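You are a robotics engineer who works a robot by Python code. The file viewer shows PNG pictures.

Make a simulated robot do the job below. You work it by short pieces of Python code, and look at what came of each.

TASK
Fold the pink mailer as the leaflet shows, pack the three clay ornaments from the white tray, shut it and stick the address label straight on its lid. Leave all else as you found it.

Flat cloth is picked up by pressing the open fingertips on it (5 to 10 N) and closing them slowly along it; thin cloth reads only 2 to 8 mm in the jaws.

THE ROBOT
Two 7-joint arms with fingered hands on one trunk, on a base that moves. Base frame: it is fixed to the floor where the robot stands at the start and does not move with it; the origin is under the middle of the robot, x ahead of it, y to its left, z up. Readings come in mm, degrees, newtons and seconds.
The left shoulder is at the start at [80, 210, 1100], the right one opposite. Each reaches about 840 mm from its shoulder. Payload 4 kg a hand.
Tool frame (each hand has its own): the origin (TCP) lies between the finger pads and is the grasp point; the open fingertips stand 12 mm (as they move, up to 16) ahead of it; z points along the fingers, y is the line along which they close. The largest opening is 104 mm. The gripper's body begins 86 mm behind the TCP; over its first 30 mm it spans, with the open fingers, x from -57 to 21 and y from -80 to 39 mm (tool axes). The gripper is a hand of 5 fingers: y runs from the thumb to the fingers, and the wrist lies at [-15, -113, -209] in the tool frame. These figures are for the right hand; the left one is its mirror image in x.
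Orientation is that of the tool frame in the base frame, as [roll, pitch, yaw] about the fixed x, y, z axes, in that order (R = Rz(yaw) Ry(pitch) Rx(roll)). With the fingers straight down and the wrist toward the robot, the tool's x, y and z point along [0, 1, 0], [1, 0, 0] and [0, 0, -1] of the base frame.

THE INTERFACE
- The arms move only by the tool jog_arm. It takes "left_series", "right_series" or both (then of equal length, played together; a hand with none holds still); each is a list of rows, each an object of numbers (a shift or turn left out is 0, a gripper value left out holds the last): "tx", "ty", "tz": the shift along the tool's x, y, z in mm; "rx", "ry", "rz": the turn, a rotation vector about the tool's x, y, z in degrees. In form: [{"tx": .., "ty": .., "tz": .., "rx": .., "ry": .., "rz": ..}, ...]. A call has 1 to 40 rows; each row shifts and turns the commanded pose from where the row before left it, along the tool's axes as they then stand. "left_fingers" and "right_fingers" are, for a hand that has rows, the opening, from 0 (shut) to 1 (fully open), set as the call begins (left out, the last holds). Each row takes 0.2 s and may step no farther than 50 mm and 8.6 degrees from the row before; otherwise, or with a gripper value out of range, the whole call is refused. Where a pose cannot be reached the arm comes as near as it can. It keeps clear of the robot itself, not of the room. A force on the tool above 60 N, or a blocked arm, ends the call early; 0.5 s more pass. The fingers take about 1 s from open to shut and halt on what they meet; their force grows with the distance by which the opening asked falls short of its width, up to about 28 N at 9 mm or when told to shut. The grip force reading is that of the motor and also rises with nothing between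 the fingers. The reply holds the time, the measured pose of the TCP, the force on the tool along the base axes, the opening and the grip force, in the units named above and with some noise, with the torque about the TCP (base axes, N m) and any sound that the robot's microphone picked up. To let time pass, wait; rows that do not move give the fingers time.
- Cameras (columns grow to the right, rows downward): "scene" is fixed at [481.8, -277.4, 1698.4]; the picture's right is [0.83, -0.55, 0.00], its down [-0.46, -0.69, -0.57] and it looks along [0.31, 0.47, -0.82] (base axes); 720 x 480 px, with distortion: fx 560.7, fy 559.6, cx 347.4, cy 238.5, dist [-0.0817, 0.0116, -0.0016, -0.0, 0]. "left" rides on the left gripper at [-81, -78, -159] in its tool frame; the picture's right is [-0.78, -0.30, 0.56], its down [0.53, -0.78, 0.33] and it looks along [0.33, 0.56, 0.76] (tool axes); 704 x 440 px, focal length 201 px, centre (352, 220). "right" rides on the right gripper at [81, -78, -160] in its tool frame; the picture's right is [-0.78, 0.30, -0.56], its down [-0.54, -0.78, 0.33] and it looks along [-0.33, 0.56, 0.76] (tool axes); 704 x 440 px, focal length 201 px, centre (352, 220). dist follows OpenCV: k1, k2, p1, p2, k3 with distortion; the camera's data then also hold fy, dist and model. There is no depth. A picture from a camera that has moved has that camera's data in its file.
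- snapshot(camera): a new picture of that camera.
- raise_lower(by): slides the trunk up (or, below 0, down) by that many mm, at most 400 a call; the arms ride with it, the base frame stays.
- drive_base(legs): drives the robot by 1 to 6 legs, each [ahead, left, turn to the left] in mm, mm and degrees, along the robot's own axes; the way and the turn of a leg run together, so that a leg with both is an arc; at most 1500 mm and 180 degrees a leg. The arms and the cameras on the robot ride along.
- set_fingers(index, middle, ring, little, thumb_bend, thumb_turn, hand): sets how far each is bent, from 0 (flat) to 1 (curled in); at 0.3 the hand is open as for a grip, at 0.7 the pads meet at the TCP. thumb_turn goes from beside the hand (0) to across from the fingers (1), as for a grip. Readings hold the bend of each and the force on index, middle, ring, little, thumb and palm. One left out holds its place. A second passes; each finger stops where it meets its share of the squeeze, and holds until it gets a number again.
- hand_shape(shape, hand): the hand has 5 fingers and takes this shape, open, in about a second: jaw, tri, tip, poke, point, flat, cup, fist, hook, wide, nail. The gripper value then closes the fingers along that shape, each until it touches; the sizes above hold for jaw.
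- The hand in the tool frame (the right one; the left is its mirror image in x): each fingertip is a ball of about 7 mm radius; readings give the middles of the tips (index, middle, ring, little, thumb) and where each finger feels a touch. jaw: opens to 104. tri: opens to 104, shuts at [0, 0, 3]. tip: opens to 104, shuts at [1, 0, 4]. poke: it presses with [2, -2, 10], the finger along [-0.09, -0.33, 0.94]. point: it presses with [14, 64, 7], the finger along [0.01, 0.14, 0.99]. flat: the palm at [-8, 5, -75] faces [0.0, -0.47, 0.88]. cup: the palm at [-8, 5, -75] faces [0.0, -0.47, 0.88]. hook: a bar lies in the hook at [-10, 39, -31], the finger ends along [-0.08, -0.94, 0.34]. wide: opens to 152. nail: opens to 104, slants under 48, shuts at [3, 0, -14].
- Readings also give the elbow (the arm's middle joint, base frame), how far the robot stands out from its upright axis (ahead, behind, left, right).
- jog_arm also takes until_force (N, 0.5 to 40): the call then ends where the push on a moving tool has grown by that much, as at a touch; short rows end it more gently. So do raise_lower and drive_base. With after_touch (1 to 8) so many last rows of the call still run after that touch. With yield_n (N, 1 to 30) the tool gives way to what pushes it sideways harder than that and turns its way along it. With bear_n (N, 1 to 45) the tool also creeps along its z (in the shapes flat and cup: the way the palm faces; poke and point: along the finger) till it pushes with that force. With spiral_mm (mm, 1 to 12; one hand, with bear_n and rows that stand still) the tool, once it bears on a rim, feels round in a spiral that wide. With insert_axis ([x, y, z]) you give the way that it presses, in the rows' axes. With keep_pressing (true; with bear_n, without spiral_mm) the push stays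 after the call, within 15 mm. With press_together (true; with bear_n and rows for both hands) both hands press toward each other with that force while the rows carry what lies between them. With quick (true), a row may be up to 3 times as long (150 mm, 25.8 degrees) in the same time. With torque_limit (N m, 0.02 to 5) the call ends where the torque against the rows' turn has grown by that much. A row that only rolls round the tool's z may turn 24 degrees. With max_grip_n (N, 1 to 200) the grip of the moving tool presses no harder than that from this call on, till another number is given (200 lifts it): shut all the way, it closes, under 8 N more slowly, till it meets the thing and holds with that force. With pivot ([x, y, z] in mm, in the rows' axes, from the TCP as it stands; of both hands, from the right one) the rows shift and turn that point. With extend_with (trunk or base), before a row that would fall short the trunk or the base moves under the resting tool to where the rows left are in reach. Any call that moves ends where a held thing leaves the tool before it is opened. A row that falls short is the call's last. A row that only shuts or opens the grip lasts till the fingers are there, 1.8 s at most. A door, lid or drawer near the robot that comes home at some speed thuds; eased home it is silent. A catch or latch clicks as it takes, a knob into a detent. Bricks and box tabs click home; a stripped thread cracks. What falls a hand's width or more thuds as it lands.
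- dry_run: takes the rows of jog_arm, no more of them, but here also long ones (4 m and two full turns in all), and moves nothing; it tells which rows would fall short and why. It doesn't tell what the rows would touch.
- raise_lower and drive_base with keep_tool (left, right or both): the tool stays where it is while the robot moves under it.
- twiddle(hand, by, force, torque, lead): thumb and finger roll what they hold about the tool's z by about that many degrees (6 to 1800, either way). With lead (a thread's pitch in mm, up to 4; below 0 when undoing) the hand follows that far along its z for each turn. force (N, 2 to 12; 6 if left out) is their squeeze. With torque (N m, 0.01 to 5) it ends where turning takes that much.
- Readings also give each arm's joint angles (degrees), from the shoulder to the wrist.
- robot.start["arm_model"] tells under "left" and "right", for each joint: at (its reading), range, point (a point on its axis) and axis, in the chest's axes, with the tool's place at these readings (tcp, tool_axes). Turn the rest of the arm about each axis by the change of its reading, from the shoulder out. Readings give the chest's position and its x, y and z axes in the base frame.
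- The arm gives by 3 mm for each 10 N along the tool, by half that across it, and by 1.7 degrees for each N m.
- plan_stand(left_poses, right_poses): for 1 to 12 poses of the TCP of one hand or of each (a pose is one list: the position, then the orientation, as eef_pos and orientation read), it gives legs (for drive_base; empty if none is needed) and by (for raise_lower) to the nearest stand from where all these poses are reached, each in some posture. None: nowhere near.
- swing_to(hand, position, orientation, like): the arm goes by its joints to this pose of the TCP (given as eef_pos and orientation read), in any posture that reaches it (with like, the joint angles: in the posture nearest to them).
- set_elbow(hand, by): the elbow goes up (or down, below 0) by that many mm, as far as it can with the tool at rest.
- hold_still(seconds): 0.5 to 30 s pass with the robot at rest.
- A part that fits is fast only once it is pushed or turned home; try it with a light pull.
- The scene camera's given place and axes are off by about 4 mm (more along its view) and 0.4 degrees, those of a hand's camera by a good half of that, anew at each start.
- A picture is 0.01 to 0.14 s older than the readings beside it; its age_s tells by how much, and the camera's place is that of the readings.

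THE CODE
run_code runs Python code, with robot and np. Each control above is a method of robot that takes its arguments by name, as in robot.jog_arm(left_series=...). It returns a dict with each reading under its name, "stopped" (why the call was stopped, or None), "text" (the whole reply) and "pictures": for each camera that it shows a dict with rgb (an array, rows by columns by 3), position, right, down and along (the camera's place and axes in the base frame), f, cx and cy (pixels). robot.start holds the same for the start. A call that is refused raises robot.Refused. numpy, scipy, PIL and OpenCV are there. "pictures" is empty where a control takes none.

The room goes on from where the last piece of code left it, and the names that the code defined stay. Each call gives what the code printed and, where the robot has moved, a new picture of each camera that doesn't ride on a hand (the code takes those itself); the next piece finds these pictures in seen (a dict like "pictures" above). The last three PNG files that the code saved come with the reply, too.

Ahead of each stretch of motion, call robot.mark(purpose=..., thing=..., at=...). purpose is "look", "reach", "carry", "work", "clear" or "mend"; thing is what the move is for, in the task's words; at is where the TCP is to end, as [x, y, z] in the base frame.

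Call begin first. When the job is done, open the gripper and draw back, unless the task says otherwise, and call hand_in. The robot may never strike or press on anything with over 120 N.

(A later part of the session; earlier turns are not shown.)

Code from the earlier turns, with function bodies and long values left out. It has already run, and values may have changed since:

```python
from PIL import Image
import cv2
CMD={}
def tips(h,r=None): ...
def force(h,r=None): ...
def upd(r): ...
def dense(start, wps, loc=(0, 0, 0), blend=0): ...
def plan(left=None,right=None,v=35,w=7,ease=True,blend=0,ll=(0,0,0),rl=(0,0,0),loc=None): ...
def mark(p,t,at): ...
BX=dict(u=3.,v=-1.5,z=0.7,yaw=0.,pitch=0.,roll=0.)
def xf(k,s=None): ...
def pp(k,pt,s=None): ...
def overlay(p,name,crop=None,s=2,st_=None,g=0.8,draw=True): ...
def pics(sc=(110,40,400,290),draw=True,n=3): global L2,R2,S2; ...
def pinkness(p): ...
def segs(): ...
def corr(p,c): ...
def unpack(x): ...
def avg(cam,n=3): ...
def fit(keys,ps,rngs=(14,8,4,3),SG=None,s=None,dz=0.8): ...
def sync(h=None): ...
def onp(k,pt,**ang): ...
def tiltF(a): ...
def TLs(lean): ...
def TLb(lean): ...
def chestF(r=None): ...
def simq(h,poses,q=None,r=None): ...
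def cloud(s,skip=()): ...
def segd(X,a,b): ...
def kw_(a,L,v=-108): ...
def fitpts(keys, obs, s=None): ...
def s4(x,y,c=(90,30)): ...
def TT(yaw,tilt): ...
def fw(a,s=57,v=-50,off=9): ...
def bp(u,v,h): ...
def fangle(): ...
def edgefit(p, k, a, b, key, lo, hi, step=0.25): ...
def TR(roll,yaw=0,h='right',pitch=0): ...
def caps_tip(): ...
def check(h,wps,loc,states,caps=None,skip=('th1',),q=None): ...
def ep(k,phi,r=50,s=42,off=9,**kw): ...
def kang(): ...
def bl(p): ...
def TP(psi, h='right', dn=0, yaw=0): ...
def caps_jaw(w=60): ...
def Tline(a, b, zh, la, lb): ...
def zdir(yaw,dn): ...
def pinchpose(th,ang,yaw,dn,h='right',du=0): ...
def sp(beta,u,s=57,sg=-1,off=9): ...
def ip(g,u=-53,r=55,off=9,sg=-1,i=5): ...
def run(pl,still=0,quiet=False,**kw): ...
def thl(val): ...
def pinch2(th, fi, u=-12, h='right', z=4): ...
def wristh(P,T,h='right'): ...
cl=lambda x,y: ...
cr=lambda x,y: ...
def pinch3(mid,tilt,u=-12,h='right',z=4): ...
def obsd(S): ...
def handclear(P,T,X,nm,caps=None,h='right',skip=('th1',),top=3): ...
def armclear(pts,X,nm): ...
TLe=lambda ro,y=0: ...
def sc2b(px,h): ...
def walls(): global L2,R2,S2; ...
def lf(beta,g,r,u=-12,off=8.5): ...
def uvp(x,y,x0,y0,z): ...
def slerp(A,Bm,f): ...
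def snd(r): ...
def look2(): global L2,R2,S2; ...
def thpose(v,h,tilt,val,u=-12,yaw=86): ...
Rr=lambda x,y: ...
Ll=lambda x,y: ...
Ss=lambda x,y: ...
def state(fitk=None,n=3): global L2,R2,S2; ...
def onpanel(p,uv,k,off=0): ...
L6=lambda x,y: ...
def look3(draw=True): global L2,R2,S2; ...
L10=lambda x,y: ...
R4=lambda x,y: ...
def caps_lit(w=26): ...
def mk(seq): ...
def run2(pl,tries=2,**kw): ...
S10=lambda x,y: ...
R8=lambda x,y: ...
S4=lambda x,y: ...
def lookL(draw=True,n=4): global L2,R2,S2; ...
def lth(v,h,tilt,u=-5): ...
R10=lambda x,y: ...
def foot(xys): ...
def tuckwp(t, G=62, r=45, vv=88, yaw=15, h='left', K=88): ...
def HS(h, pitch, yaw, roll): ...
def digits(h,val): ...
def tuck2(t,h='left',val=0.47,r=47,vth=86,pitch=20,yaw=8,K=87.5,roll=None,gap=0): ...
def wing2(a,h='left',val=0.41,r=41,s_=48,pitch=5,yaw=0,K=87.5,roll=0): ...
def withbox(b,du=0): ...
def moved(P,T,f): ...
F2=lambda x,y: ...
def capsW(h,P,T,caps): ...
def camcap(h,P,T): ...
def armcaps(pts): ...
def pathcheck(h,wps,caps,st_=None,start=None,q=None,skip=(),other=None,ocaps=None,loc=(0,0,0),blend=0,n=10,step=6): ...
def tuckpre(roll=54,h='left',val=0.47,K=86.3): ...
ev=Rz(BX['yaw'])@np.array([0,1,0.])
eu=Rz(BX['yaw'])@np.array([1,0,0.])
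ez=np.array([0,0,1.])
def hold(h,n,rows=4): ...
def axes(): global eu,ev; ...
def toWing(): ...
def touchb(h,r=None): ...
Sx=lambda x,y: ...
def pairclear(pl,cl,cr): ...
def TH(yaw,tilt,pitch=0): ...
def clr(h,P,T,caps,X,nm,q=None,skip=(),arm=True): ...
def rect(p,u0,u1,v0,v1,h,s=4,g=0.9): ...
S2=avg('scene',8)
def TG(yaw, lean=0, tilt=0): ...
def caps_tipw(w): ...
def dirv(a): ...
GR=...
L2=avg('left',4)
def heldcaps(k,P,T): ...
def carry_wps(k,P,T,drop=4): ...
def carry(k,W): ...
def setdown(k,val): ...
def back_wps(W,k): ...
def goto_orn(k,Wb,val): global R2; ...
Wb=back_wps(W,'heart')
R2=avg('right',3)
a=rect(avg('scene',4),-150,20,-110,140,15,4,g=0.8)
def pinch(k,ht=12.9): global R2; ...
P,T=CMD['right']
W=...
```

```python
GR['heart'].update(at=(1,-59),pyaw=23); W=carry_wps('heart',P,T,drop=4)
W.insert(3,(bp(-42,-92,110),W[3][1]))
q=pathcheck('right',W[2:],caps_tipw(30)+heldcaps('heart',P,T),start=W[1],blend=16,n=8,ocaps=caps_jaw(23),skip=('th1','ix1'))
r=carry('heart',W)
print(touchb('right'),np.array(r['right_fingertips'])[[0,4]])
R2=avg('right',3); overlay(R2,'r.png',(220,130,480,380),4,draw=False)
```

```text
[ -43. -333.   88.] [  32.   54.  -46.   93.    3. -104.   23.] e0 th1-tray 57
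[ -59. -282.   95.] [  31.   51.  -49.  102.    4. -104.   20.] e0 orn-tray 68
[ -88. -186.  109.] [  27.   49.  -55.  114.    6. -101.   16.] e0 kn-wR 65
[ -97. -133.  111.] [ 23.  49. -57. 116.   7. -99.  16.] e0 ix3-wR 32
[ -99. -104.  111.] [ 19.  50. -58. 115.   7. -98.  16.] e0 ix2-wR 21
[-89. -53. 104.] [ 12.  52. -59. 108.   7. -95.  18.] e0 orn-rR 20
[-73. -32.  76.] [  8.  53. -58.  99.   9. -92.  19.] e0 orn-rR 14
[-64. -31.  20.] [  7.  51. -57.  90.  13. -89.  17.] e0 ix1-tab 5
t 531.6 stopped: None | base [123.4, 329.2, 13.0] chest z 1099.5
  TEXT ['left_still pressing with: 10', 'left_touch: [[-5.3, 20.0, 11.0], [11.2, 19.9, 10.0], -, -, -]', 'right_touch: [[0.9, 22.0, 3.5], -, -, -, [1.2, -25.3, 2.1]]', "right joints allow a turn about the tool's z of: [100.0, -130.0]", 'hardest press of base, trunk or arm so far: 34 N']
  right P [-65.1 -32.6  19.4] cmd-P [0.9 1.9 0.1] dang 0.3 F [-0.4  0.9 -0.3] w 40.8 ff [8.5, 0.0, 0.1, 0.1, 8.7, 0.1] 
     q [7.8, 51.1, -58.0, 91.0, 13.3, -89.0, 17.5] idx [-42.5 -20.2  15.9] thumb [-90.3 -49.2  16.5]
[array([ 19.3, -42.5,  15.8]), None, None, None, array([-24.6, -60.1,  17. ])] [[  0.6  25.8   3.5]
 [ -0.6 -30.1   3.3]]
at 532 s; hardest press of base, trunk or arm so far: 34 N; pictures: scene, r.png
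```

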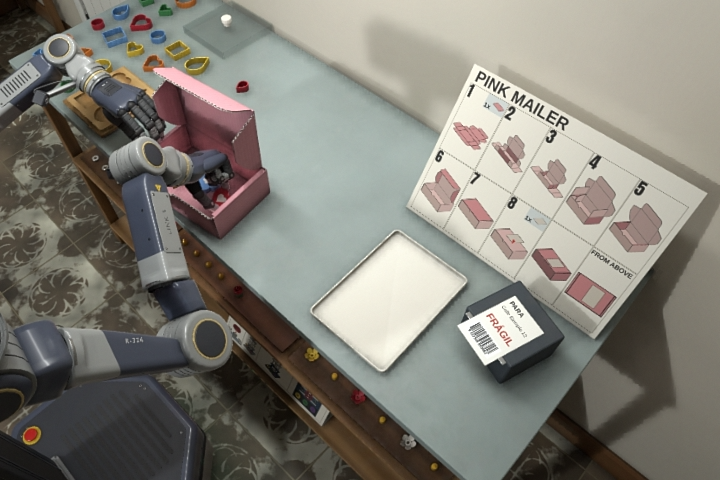

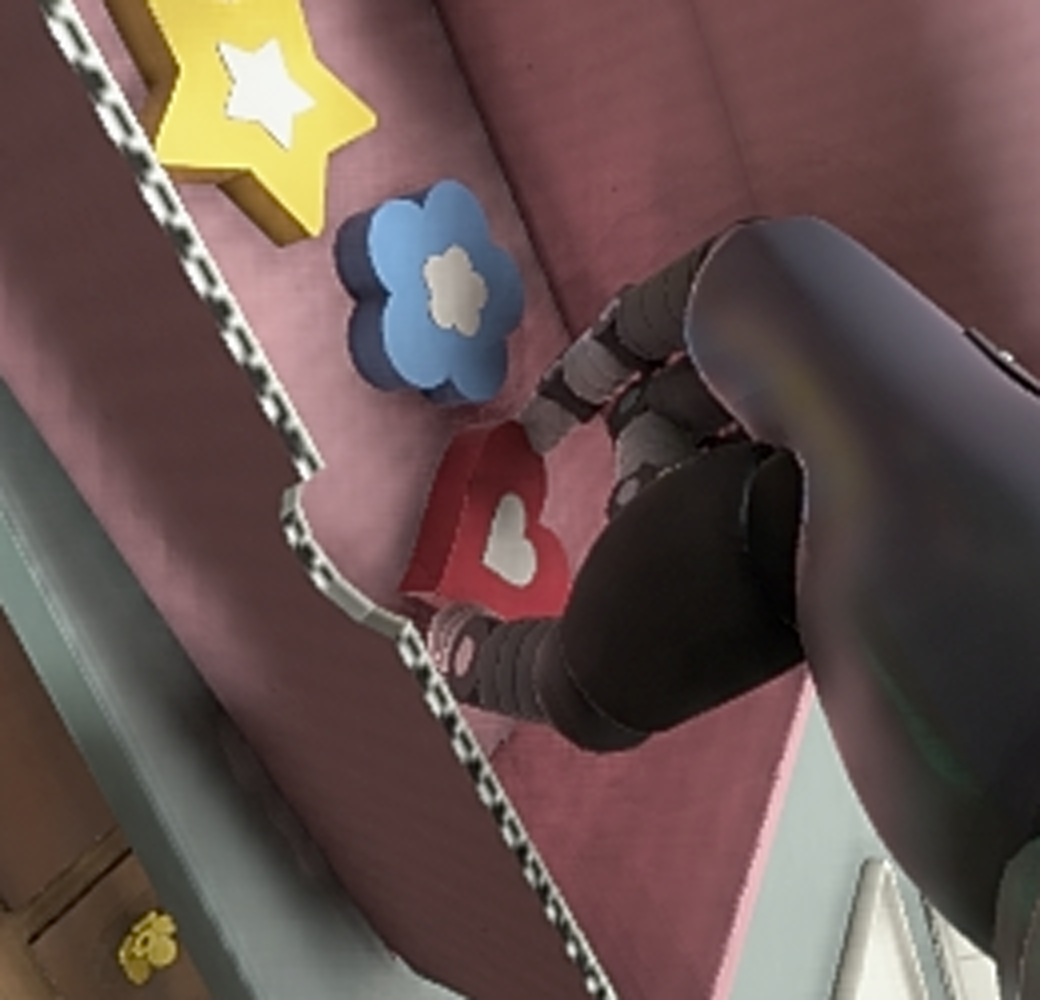

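```python
setdown('heart',0.55)
R2=avg('right',3); overlay(R2,'r.png',(220,130,480,380),4,draw=False)
Wheart=W
def caps_mix(wf,wt): return [c for c in caps_jaw(wf) if not c[0].startswith('th')]+[c for c in caps_jaw(wt) if c[0].startswith('th')]
WF=38; FT=np.array([-2.5,WF,6.0])   # between index and middle tips
def closepose(th,phi,s=120,v=22,Kk=90,gap=0):
    p=onp('lid',(140.5+s,v,-9-gap),K=Kk,lid=th+90-Kk); T=TT(0,phi); return (p-T@FT,T)
def tuckangle(P,T,th,wt,Kk=90):
    tp=P+T@thl((wt-7.5)/52); s=dict(BX); s.update(K=Kk,lid=th+90-Kk); M=np.linalg.inv(xf('lid',s)); x=M[:3,:3]@tp+M[:3,3]
    a,b=x[0]-280,x[2]; d=np.hypot(a,b); t=np.degrees(np.arctan2(b,a))+np.degrees(np.arcsin(min(1,9/d))); r=np.sqrt(max(0,d*d-81))
    return t,r
qq=None; prev=CMD['right']
for th,phi,wt in ((-2,12,60),(10,10,60),(25,8,60),(40,6,60),(54,5,60),(54,5,35),(54,5,12),(57,22,12),(60,32,12),(64,38,12),(69,42,12),(76,36,40),(83,28,40),(90,22,40)):
    P,T=closepose(th,phi); t,rr=tuckangle(P,T,th,wt); tt=max(t,60) if rr<66 and th<75 else (60 if th<60 else {76:99,83:95,90:92}[th])
    s=dict(BX); s.update(K=90,lid=th,tuck=tt); X,nm=cloud(s)
    res=simq('right',dense(prev,[(P,T)])[::10]+[(P,T)],qq); qq,e,pts=res[-1]; prev=(P,T)
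    print(th,phi,wt,'t %.0f r %.0f'%(t,rr),'tip',bl(pp('tuck',[(344,0)],s)[0]).round(0),qq.round(0),'e%.0f'%e,handclear(P,T,X,nm,caps_mix(WF,wt),'right',('ix1','mi1','ri1','th1') if wt<20 else ('ix1','mi1','ri1')))
```

```text
!! stopped: stopped in row 3 (right hand): the force on the tool changed by as much as was asked; the commanded pose now lies on the row's line, as far along as the tool got
down [-65.5 -33.2  15.5] [-0.3 -0.4  0.2] stopped in row 3 (right hand): the force on the tool changed by as much as was asked; the commanded pose now lies on the row's line, as far along as the tool got
opened [0.1, 0.0, 0.0, 0.1, 0.1, 0.1] 57.9 None
-2 12 60 t 119 r 95 tip [ 22.   0. 243.] [-10.  71. -41.  79.  13. -97.  42.] e0 li1-tuck -2 mi2-tuck 0 ix2-tuck 0
10 10 60 t 105 r 90 tip [-13.  -0. 229.] [ -10.   71.  -41.   83.   14. -102.   43.] e0 li1-tuck 1 th3-tuck 3 mi2-tuck 4
25 8 60 t 87 r 84 tip [-51.   0. 202.] [ -10.   69.  -41.   88.   15. -108.   45.] e0 li1-tuck 6 th2-tuck 8 th3-tuck 10
40 6 60 t 67 r 79 tip [-81.   0. 166.] [ -10.   67.  -41.   93.   15. -112.   46.] e0 th1-tuck 8 li1-lid 11 th2-tuck 15
54 5 60 t 48 r 77 tip [-100.    0.  126.] [ -10.   63.  -43.   97.   14. -114.   48.] e0 li1-lid 15 th1-tuck 17 ix2-lid 18
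54 5 35 t 58 r 52 tip [-100.    0.  126.] [ -10.   63.  -43.   97.   14. -114.   48.] e0 th1-tuck 2 li1-lid 15 ix2-lid 18
54 5 12 t 66 r 28 tip [-97.   0. 120.] [ -10.   63.  -43.   97.   14. -114.   48.] e0 li1-lid 15 ix2-lid 18 mi2-lid 18
57 22 12 t 86 r 31 tip [-84.   0.  95.] [  -4.   54.  -56.  109.   -3. -104.   54.] e0 li1-lid 12 mi2-lid 15 ix2-lid 15
60 32 12 t 95 r 33 tip [-76.   0.  82.] [  0.  47. -66. 113. -17. -97.  58.] e0 li1-tuck 10 ix2-lid 14 mi2-lid 14
64 38 12 t 97 r 34 tip [-74.  -0.  70.] [  4.  43. -74. 114. -26. -92.  62.] e0 li1-tuck 9 ix2-lid 13 mi2-lid 13
69 42 12 t 96 r 34 tip [-75.   0.  58.] [  8.  39. -80. 113. -34. -88.  65.] e0 li1-tuck 10 mi2-lid 13 ix2-lid 13
76 36 40 t 67 r 59 tip [-69.  -0.  40.] [  6.  40. -76. 114. -28. -92.  62.] e0 li1-lid 13 ix2-lid 17 mi2-lid 17
83 28 40 t 48 r 56 tip [-69.   0.  23.] [  3.  41. -70. 114. -19. -96.  59.] e0 li1-lid 16 mi2-lid 19 ix2-lid 19
90 22 40 t 30 r 56 tip [-66.   0.   6.] [  1.  42. -66. 112. -12. -99.  58.] e0 li1-lid 18 ix2-lid 20 mi2-lid 20
at 535 s; hardest press of base, trunk or arm so far: 34 N; pictures: scene, r.png
```

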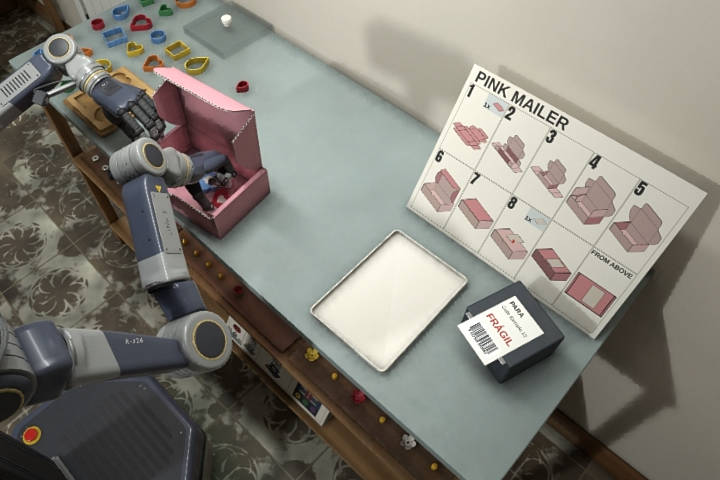

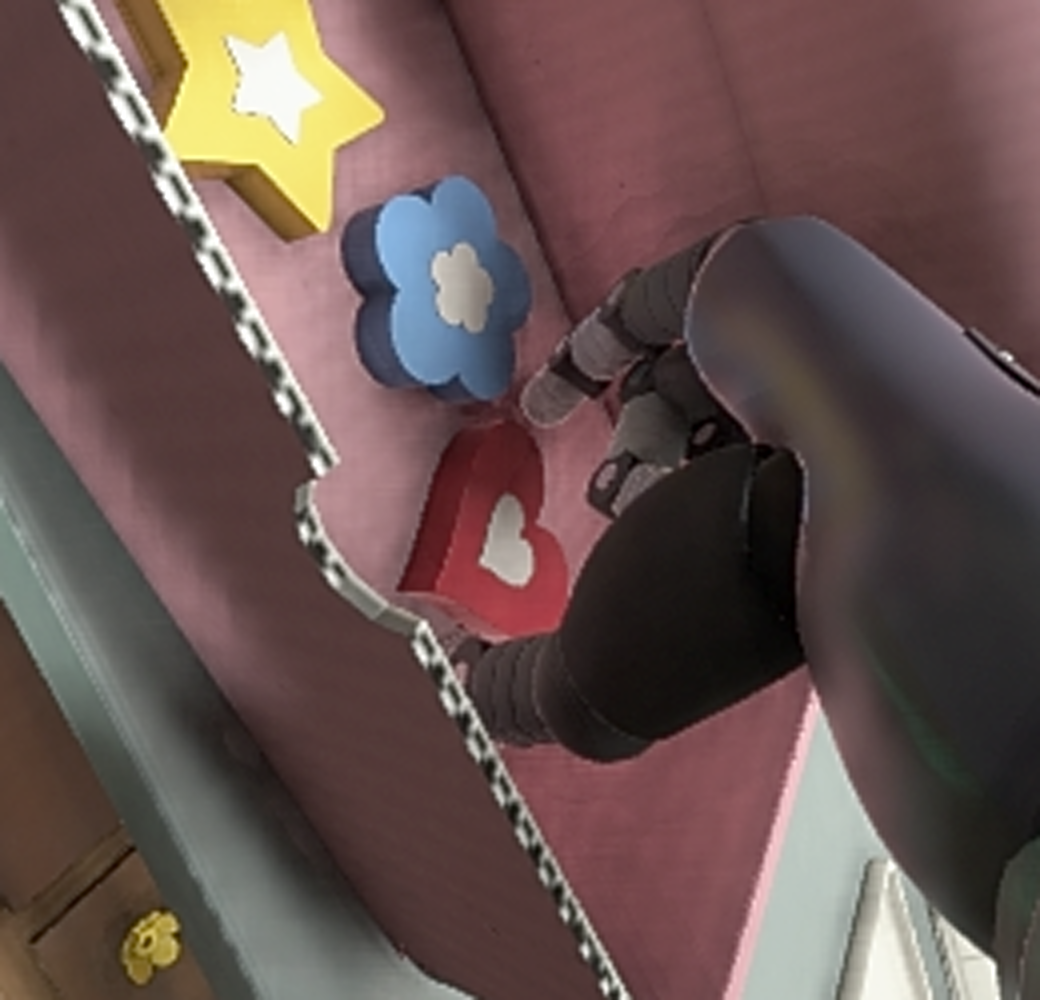

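```python
WF=33.5; FT=np.array([-2.5,WF,6.0])
def caps_mix(wf,wt):
    c=[c for c in caps_jaw(wf) if c[0][:2] not in('th','li')]+[c for c in caps_jaw(59) if c[0][:2]=='li']
    if wt<=60: return c+[x for x in caps_jaw(wt) if x[0].startswith('th')]
    return c+[('th1',(0,-wt,-2),(0,-wt+5,-26),7.5),('th2',(0,-wt+5,-26),(2,-53,-54),10),('th3',(2,-53,-54),(3,-35,-85),19)]
def thumbpos(wt): return thl((wt-7.5)/52) if wt<=60 else np.array([0,-wt,-2.])
qq=None; prev=CMD['right']
for th,phi,wt,s_ in ((-2,10,72,121),(10,10,72,121),(25,10,72,120),(40,10,72,119),(54,11,72,118),(54,11,50,118),(54,11,35,118),(54,11,7.5,118),(56,24,7.5,118),(58,34,7.5,118),(62,42,7.5,118),(66,46,7.5,118),(70,48,7.5,118)):
    P,T=closepose(th,phi,s=s_); t,rr=tuckangle(P,T,th,min(wt,60)); tt=max(t,60) if rr<66 else 60
    s=dict(BX); s.update(K=90,lid=th,tuck=tt); X,nm=cloud(s)
    res=simq('right',dense(prev,[(P,T)])[::10]+[(P,T)],qq); qq,e,pts=res[-1]; prev=(P,T)
    print(th,phi,wt,'t %.0f r %.0f'%(t,rr),'tip',bl(pp('tuck',[(344,0)],s)[0]).round(0),qq.round(0),'e%.0f'%e,handclear(P,T,X,nm,caps_mix(WF,wt),'right',('ix1','mi1','ri1','th1') if wt<20 else ('ix1','mi1','ri1')),'|',armclear(pts,X,nm))
W=Wheart; c0=closepose(-2,10,s=121,gap=7)
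WE=[W[-2],W[-3],(bp(-30,-45,104),W[3][1]),(bp(-58,-25,150),slerp(W[3][1],TT(0,25),0.4)),(bp(-55,0,205),slerp(W[3][1],TT(0,25),0.8))]
print('exit'); q=pathcheck('right',WE,caps_tipw(35),blend=12,n=8,ocaps=caps_jaw(23))
WA=[(bp(-32,14,256),TT(0,25)),(bp(22,22,256),TT(0,22)),(c0[0]+ez*34+eu*0,TT(0,14)),c0]
print('approach'); q=pathcheck('right',WA,caps_mix(WF,72),start=WE[-1],q=q,blend=12,n=12,ocaps=caps_jaw(23))
```

```text
-2 10 72 t 117 r 89 tip [ 22.   0. 243.] [-10.  73. -40.  76.  15. -97.  41.] e0 mi2-tuck 1 ix2-tuck 1 ri2-tuck 2 | wr-tuck 59, wh-tuck 114
10 10 72 t 105 r 85 tip [-13.  -0. 229.] [ -10.   72.  -41.   82.   15. -102.   43.] e0 th3-tuck 4 mi2-tuck 5 ix2-tuck 5 | wr-tuck 66, fore-tuck 117
25 10 72 t 90 r 80 tip [-51.   0. 202.] [  -9.   69.  -42.   89.   14. -106.   45.] e0 th3-tuck 10 mi2-tuck 10 ix2-tuck 10 | wr-tuck 79, fore-tuck 107
40 10 72 t 73 r 75 tip [-81.   0. 166.] [  -9.   65.  -44.   95.   12. -109.   47.] e0 th1-tuck 14 ix2-lid 15 mi2-lid 15 | wr-tuck 97, fore-tuck 105
54 11 72 t 58 r 72 tip [-100.    0.  126.] [  -8.   60.  -47.  101.    9. -110.   50.] e0 th1-tuck 17 ix2-lid 18 mi2-lid 18 | elb-tab 111, fore-tuck 113
54 11 50 t 62 r 62 tip [-99.   0. 124.] [  -8.   60.  -47.  101.    9. -110.   50.] e0 th1-tuck 0 ix2-lid 18 mi2-lid 18 | elb-tab 111, fore-tuck 115
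54 11 35 t 69 r 47 tip [-95.   0. 117.] [  -8.   60.  -47.  101.    9. -110.   50.] e0 th1-tuck 0 ix2-lid 18 mi2-lid 18 | elb-tab 111, up-tab 119
54 11 7.5 t 90 r 19 tip [-79.   0. 100.] [  -8.   60.  -47.  101.    9. -110.   50.] e0 ix2-lid 18 mi2-lid 18 th2-tuck 20 | elb-tab 111, up-tab 119
56 24 7.5 t 104 r 22 tip [-66.  -0.  88.] [  -3.   53.  -57.  109.   -5. -102.   54.] e0 ix2-lid 16 mi2-lid 16 ri2-lid 17 | elb-tab 109, up-tab 117
58 34 7.5 t 113 r 26 tip [-57.  -0.  81.] [  1.  47. -67. 112. -18. -95.  58.] e0 ix2-lid 13 mi2-lid 13 ri2-tuck 15 | elb-tab 116, wr-tuck 118
62 42 7.5 t 117 r 27 tip [-53.  -0.  71.] [  6.  42. -76. 113. -31. -88.  63.] e0 ix2-lid 12 mi2-lid 12 ri2-tuck 13 | wr-tuck 117, elb-tab 130
66 46 7.5 t 117 r 27 tip [-53.   0.  63.] [  9.  39. -82. 112. -38. -85.  67.] e0 ix2-lid 12 mi2-lid 12 ri2-tuck 13 | wr-tuck 117, elb-tab 140
70 48 7.5 t 115 r 26 tip [-54.  -0.  54.] [ 11.  37. -85. 111. -43. -84.  70.] e0 mi2-lid 13 ix2-lid 13 ri2-tuck 14 | wr-F 117, elb-tab 148
exit
[-65. -33.  16.] [  8.  51. -58.  91.  13. -88.  17.] e0 ix1-floor 0
[-66. -31.  45.] [  7.  53. -57.  93.  13. -91.  18.] e0 th3-F 17
[-88. -31.  93.] [  8.  53. -59. 104.   7. -95.  21.] e0 th1-F 18
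[-91. -31.  98.] [  8.  54. -59. 105.   6. -96.  21.] e0 th1-F 18
[-107.  -24.  122.] [   6.   54.  -57.  109.    5. -100.   26.] e0 th1-F 29
[-122.  -16.  146.] [   3.   56.  -54.  112.    4. -104.   31.] e0 th1-F 51
[-125.    3.  189.] [  -3.   61.  -49.  111.    3. -109.   38.] e0 ix2-tuck 45
[-125.   11.  205.] [  -6.   63.  -47.  110.    3. -110.   41.] e0 ix2-tuck 38
approach
[-123.   12.  210.] [  -6.   64.  -46.  109.    3. -110.   41.] e0 li1-tuck 20
[-119.   16.  221.] [  -7.   65.  -45.  107.    3. -110.   42.] e0 li1-tuck 22
[-108.   25.  247.] [  -9.   69.  -42.  103.    4. -110.   43.] e0 mi1-tuck 19
[-96.  30. 256.] [ -10.   71.  -41.  100.    5. -109.   43.] e0 ix1-tuck 16
[-85.  33. 256.] [ -10.   72.  -40.   97.    5. -107.   42.] e0 mi1-tuck 12
[-74.  36. 256.] [ -10.   72.  -40.   94.    6. -105.   42.] e0 ix1-tuck 14
[-57.  41. 255.] [ -11.   73.  -39.   90.    7. -103.   41.] e0 mi1-tuck 22
[-33.  46. 240.] [ -12.   74.  -38.   82.    9. -100.   40.] e0 ix1-tuck 20
[-21.  49. 227.] [-12.  75. -37.  77.  10. -98.  39.] e0 mi1-tuck 14
[-17.  50. 212.] [-12.  74. -37.  75.  11. -97.  38.] e0 mi1-tuck 8
[-17.  50. 200.] [-12.  73. -37.  74.  12. -97.  38.] e0 th3-tuck 7
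[-17.  50. 190.] [-12.  72. -37.  74.  12. -97.  38.] e0 th3-tuck 3
at 535 s; hardest press of base, trunk or arm so far: 34 N; pictures: none, as the robot has not moved
```

```python
sync('left'); PL,TL_=CMD['left']
mark('reach','lid of the mailer',c0[0])
r=run2(plan(right=WE,left=[(PL+ez*10,TL_),(PL+ez*10+ev*3.4,TL_)],v=30,w=7,blend=10),max_grip_n=200); snd(r)
r=upd(robot.set_fingers(index=0.5,middle=0.5,ring=0.5,little=0.3,thumb_bend=0.2,hand='right')); snd(r); print(np.array(r['right_fingertips']))
sync('left'); t=bl(tips('left')); print(t.round(1))
pics(sc=(60,20,340,260))
```

```text
t 537.0 stopped: None | base [123.4, 329.2, 13.0] chest z 1098.8
  TEXT ["left joints allow a turn about the tool's z of: [110.0, -250.0]", "right joints allow a turn about the tool's z of: [10.0, -180.0]", 'hardest press of base, trunk or arm so far: 34 N']
  left P [-104.8  149.6   74.3] cmd-P [0.6 1.  1.9] dang 0.6 F [-0.4 -0.1 -0.5] w 29.9 ff [0.0, 0.0, 0.1, 0.0, 0.1, 0.1] 
     q [54.2, 56.1, -59.1, 74.8, 113.7, -84.4, -71.3] idx [-107.3  127.1   82.4] thumb [-106.9  168.3   59. ]
  right P [-120.9   10.9  204.4] cmd-P [-4.2 -0.2  0.6] dang 0.3 F [-0.1 -0.1 -0.1] w 57.9 ff [0.0, 0.0, 0.0, 0.0, 0.1, 0.1] 
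     q [-5.4, 63.3, -46.3, 109.7, 3.4, -110.2, 40.5] idx [-88.1  18.3 214.9] thumb [-152.5    2.9  187.8]
[[  6.2  32.8   4.9]
 [-10.8  22.9  -6. ]
 [-26.5  17.4 -11.9]
 [-37.7  16.  -25.7]
 [ -5.1 -66.7  -2.4]]
[[-22.2 113.3  82.3]
 [ -5.5 114.7  83.3]
 [ 11.9 115.4  86.1]
 [ 25.9 120.4  97.8]
 [-16.5 154.   58.9]]
at 539 s; hardest press of base, trunk or arm so far: 34 N; pictures: scene, s.png, l.png, r.png
```

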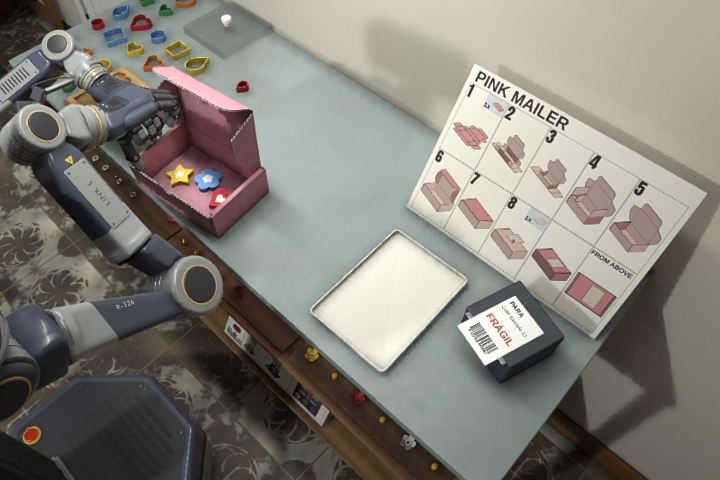

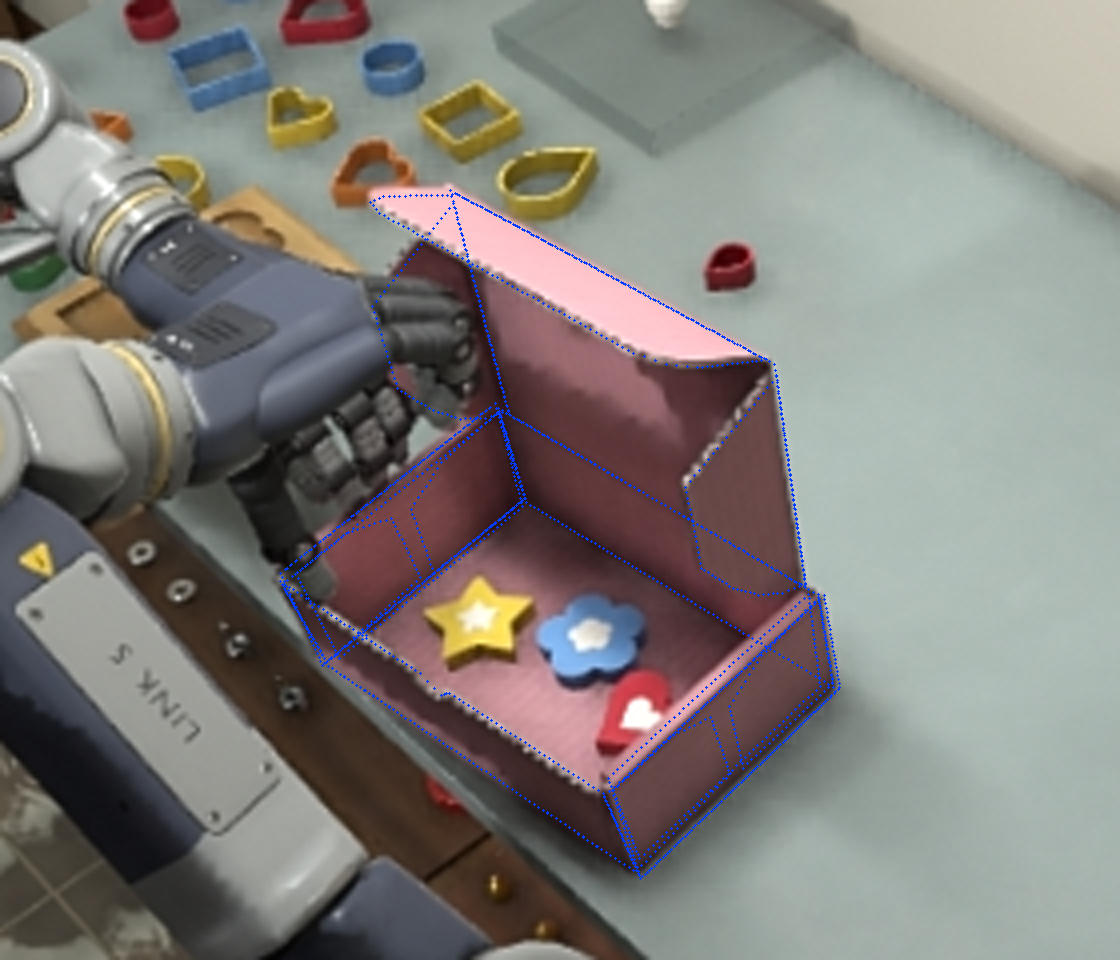

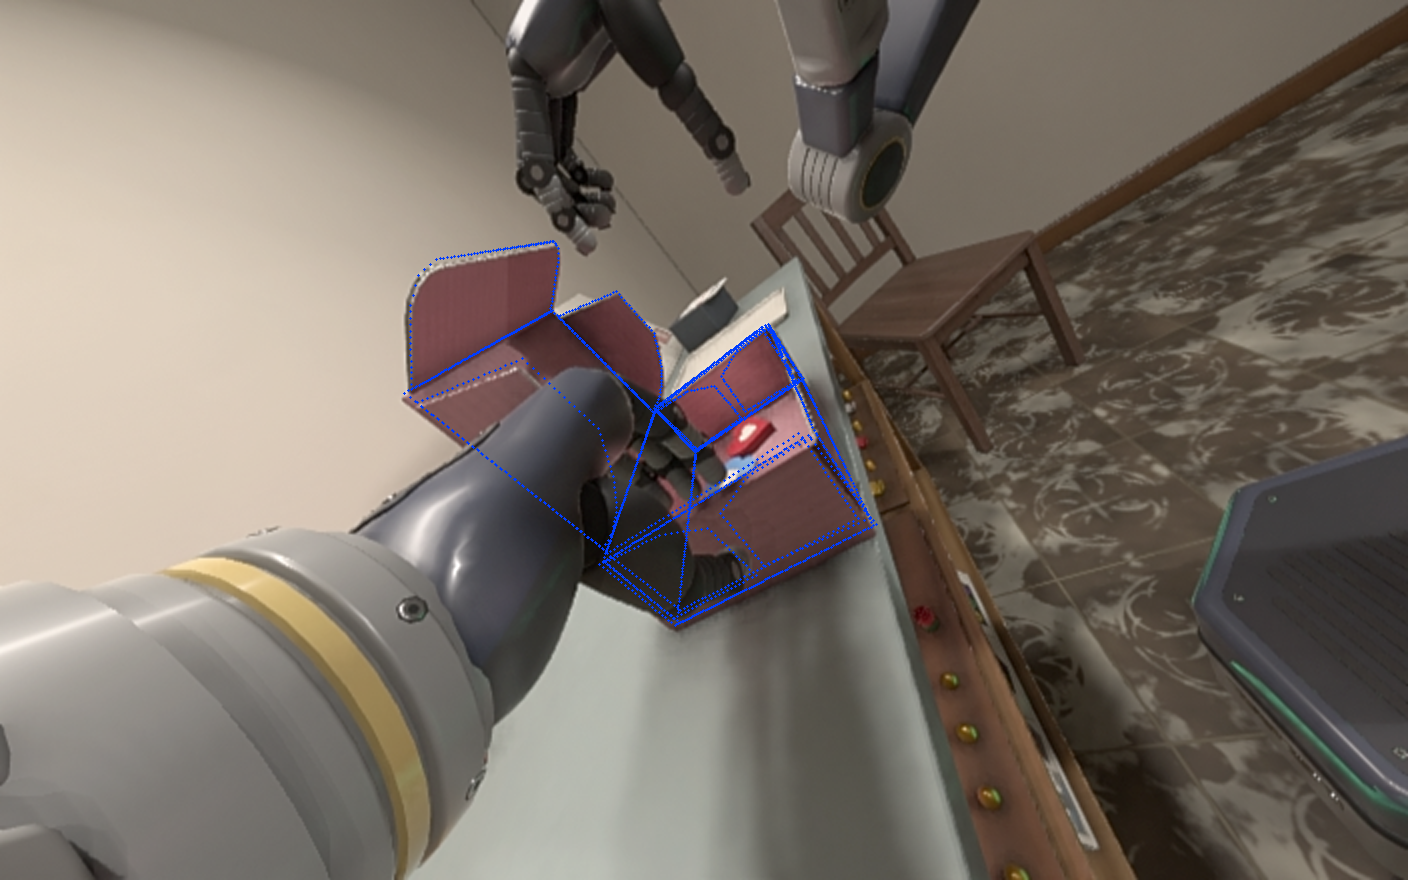

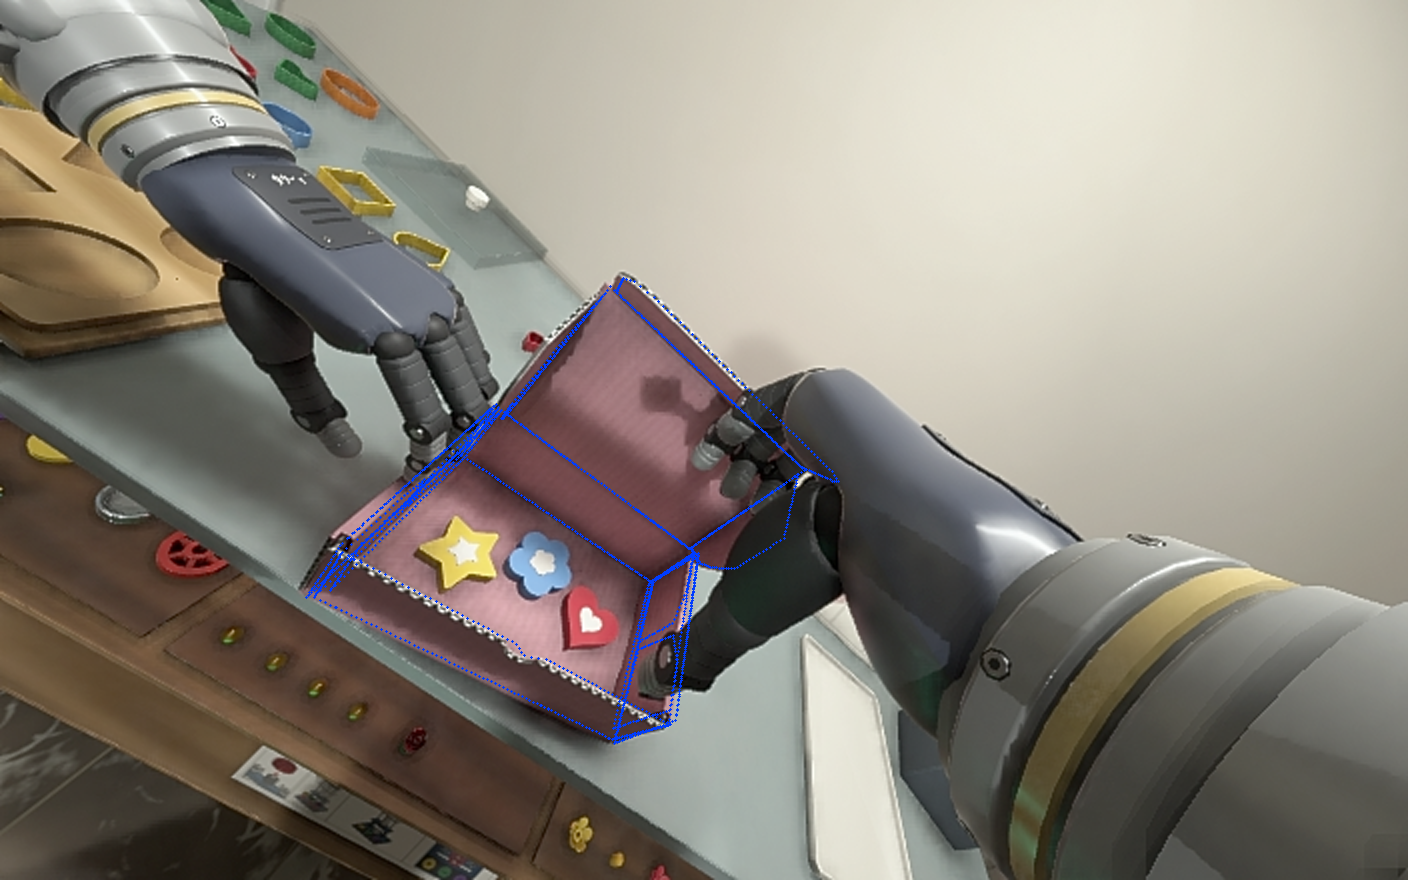

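```python
obs=[(S2,Sx(600,790),'F',[(-140.5,-110)]),(S2,Sx(637,873),'floor',[(-72.5,-114)]),(S2,Sx(834,688),'floor',[(72.5,-114)]),(S2,Sx(770,361),'lid',[(280,-102)]),
(R2,F2(337,546),'F',[(-140.5,110)]),(R2,F2(303,586),'floor',[(-72.5,114)]),(R2,F2(667,719),'F',[(-140.5,-110)]),(R2,F2(614,738),'floor',[(-72.5,-114)]),
(L2,F2(403,398),'lid',[(280,102)]),(L2,F2(873,530),'floor',[(-72.5,114)]),(L2,F2(677,630),'floor',[(72.5,114)]),(L2,F2(558,314),'lid',[(280,-102)]),(L2,F2(519,368),'wL',[(252,162)]),(L2,F2(616,292),'wR',[(252,-162)])]
fitpts(['u','v','yaw','F','lid','wL','wR'],obs); axes()
print(bl(tips('left')).round(1))
overlay(L2,'l.png',(190,100,460,330),4); overlay(R2,'r.png',(130,120,430,390),4)
```

```text
fitpts {'u': -69.2, 'v': 21.1, 'yaw': 7.2, 'F': 85.8, 'lid': -0.4, 'wL': 88.4, 'wR': 92.8} res [-0.2 -0.3  0.7  0.2  1.1 -0.7 -0.5  0.6  0.8 -0.2  0.2  1.6  0.   1.  -0.6  0.7 -0.9 -1.6  0.6  1.2 -2.3  0.8 -2.9 -1.8 -0.9 -1.2  0.3  0.5]
[[-24.5 110.   82.3]
 [ -7.8 111.5  83.3]
 [  9.6 112.3  86.1]
 [ 23.6 117.4  97.8]
 [-18.9 150.8  58.9]]
at 539 s; hardest press of base, trunk or arm so far: 34 N; pictures: l.png, r.png
```

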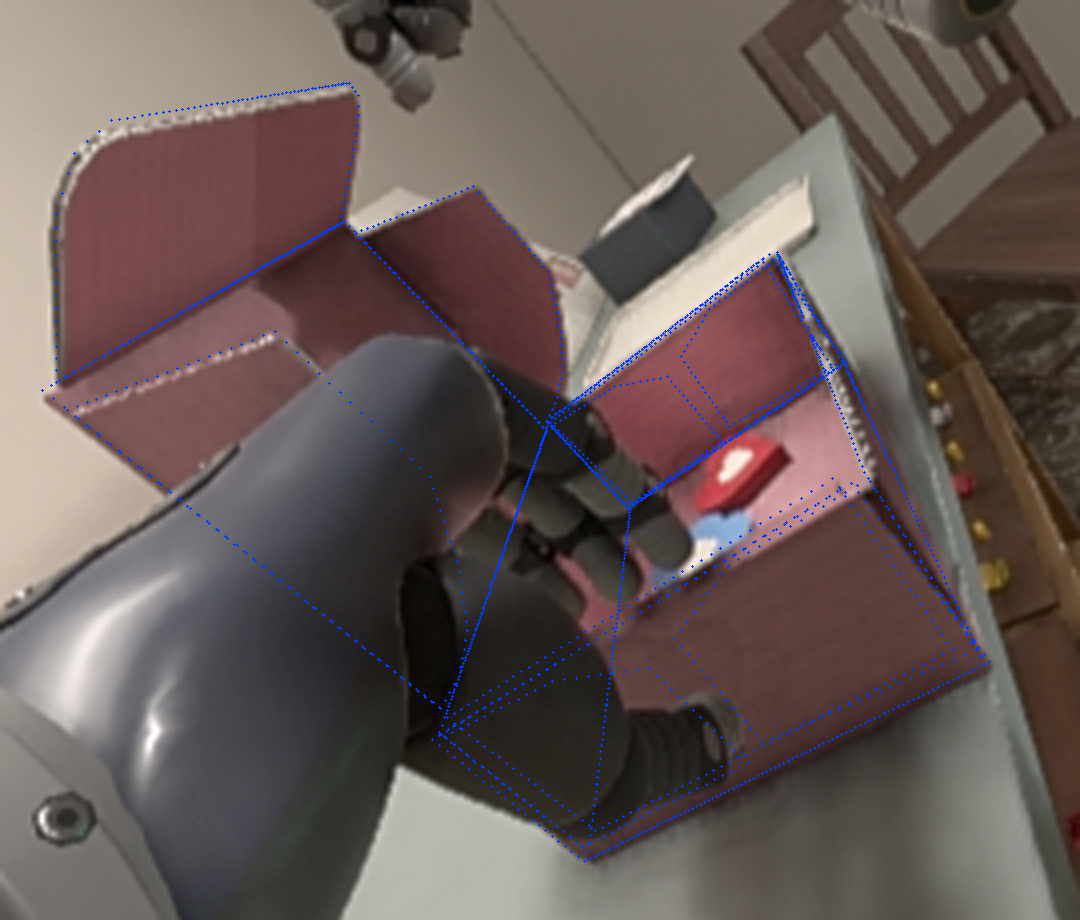

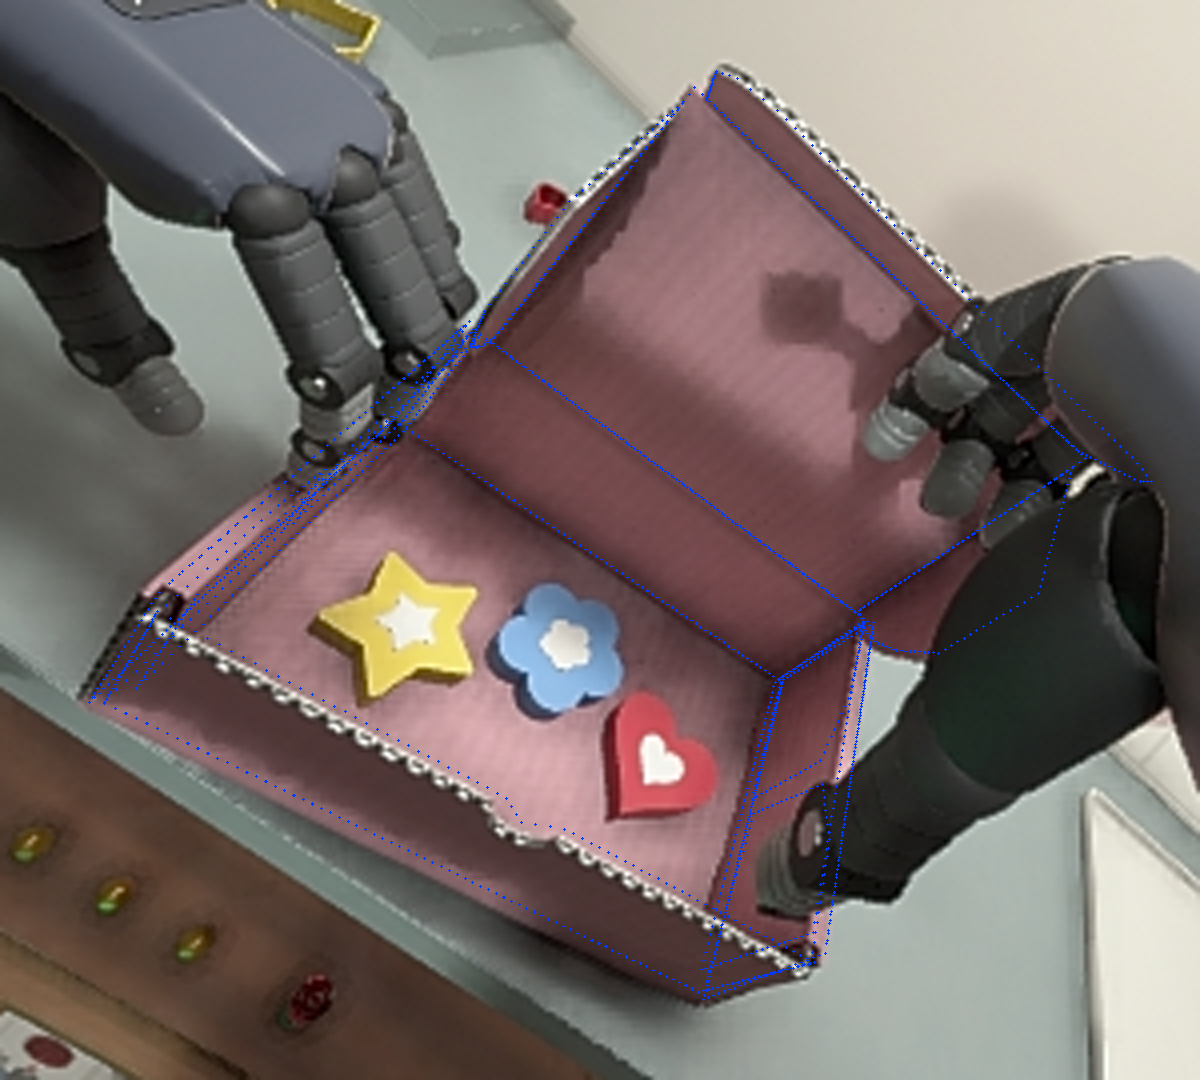

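```python
BX.update(wL=90,wR=92)
sync('right'); PL,TL_=CMD['left']
c0=closepose(-1,10,s=121,gap=7)
WA=[(bp(-36,14,258),TT(0,25)),(bp(20,22,258),TT(0,22)),(c0[0]+ez*34,TT(0,14)),c0]
mark('reach','lid of the mailer',c0[0])
r=run2(plan(right=WA,left=[(PL+ev*1.6-ez*2,TL_)],v=26,w=6,blend=12)); snd(r); print(np.array(r['right_fingertips']))
mark('work','pink mailer, hold it down',PL-ez*4)
hold('left',12,rows=5); print(touchb('left'),bl(tips('left')).round(1)); print(bl(tips('right')).round(1),touchb('right'))
pics(sc=(60,20,340,260))
```

```text
t 542.1 stopped: None | base [123.4, 329.2, 13.0] chest z 1100.2
  TEXT ["left joints allow a turn about the tool's z of: [110.0, -250.0]", "right joints allow a turn about the tool's z of: [80.0, -110.0]", 'hardest press of base, trunk or arm so far: 34 N']
  left P [-104.9  150.2   72.6] cmd-P [ 0.   1.1 -0.4] dang 0.0 F [-1.2 -0.3 -0.4] w 29.9 ff [0.0, 0.0, 0.0, 0.0, 0.0, 0.0] 
     q [54.3, 55.8, -59.1, 74.7, 113.5, -84.5, -71.6] idx [-107.4  127.7   80.7] thumb [-107.1  168.8   57.3]
  right P [-16.3  50.7 191.7] cmd-P [-0.9  1.7 -1. ] dang 0.2 F [1.3 0.1 0.2] w 86.0 ff [0.1, 0.1, 0.0, 0.1, 0.0, 0.0] 
     q [-12.9, 72.3, -36.4, 74.4, 10.9, -97.4, 38.6] idx [ 15.8  60.9 192.7] thumb [-81.2  37.4 182.3]
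[[  6.2  32.8   4.9]
 [-11.4  32.9   3.5]
 [-27.4  34.5   0. ]
 [-43.3  56.8 -19.3]
 [ -5.1 -66.7  -2.4]]
hold left [-0.1  2.6 14.1] None
[None, array([ -9. , 108.8,  72.4]), None, None, None] [[-23.3 111.3  77. ]
 [ -6.5 110.8  79. ]
 [ 10.7 113.7  81.1]
 [ 24.6 119.   92.8]
 [-17.6 151.7  53. ]]
[[ 88.7  30.5 192.2]
 [ 88.5  12.9 193.6]
 [ 89.5  -3.1 197.3]
 [108.3 -19.  220.5]
 [-10.5  19.4 181.8]] []
at 543 s; hardest press of base, trunk or arm so far: 34 N; pictures: scene, s.png, l.png, r.png
```

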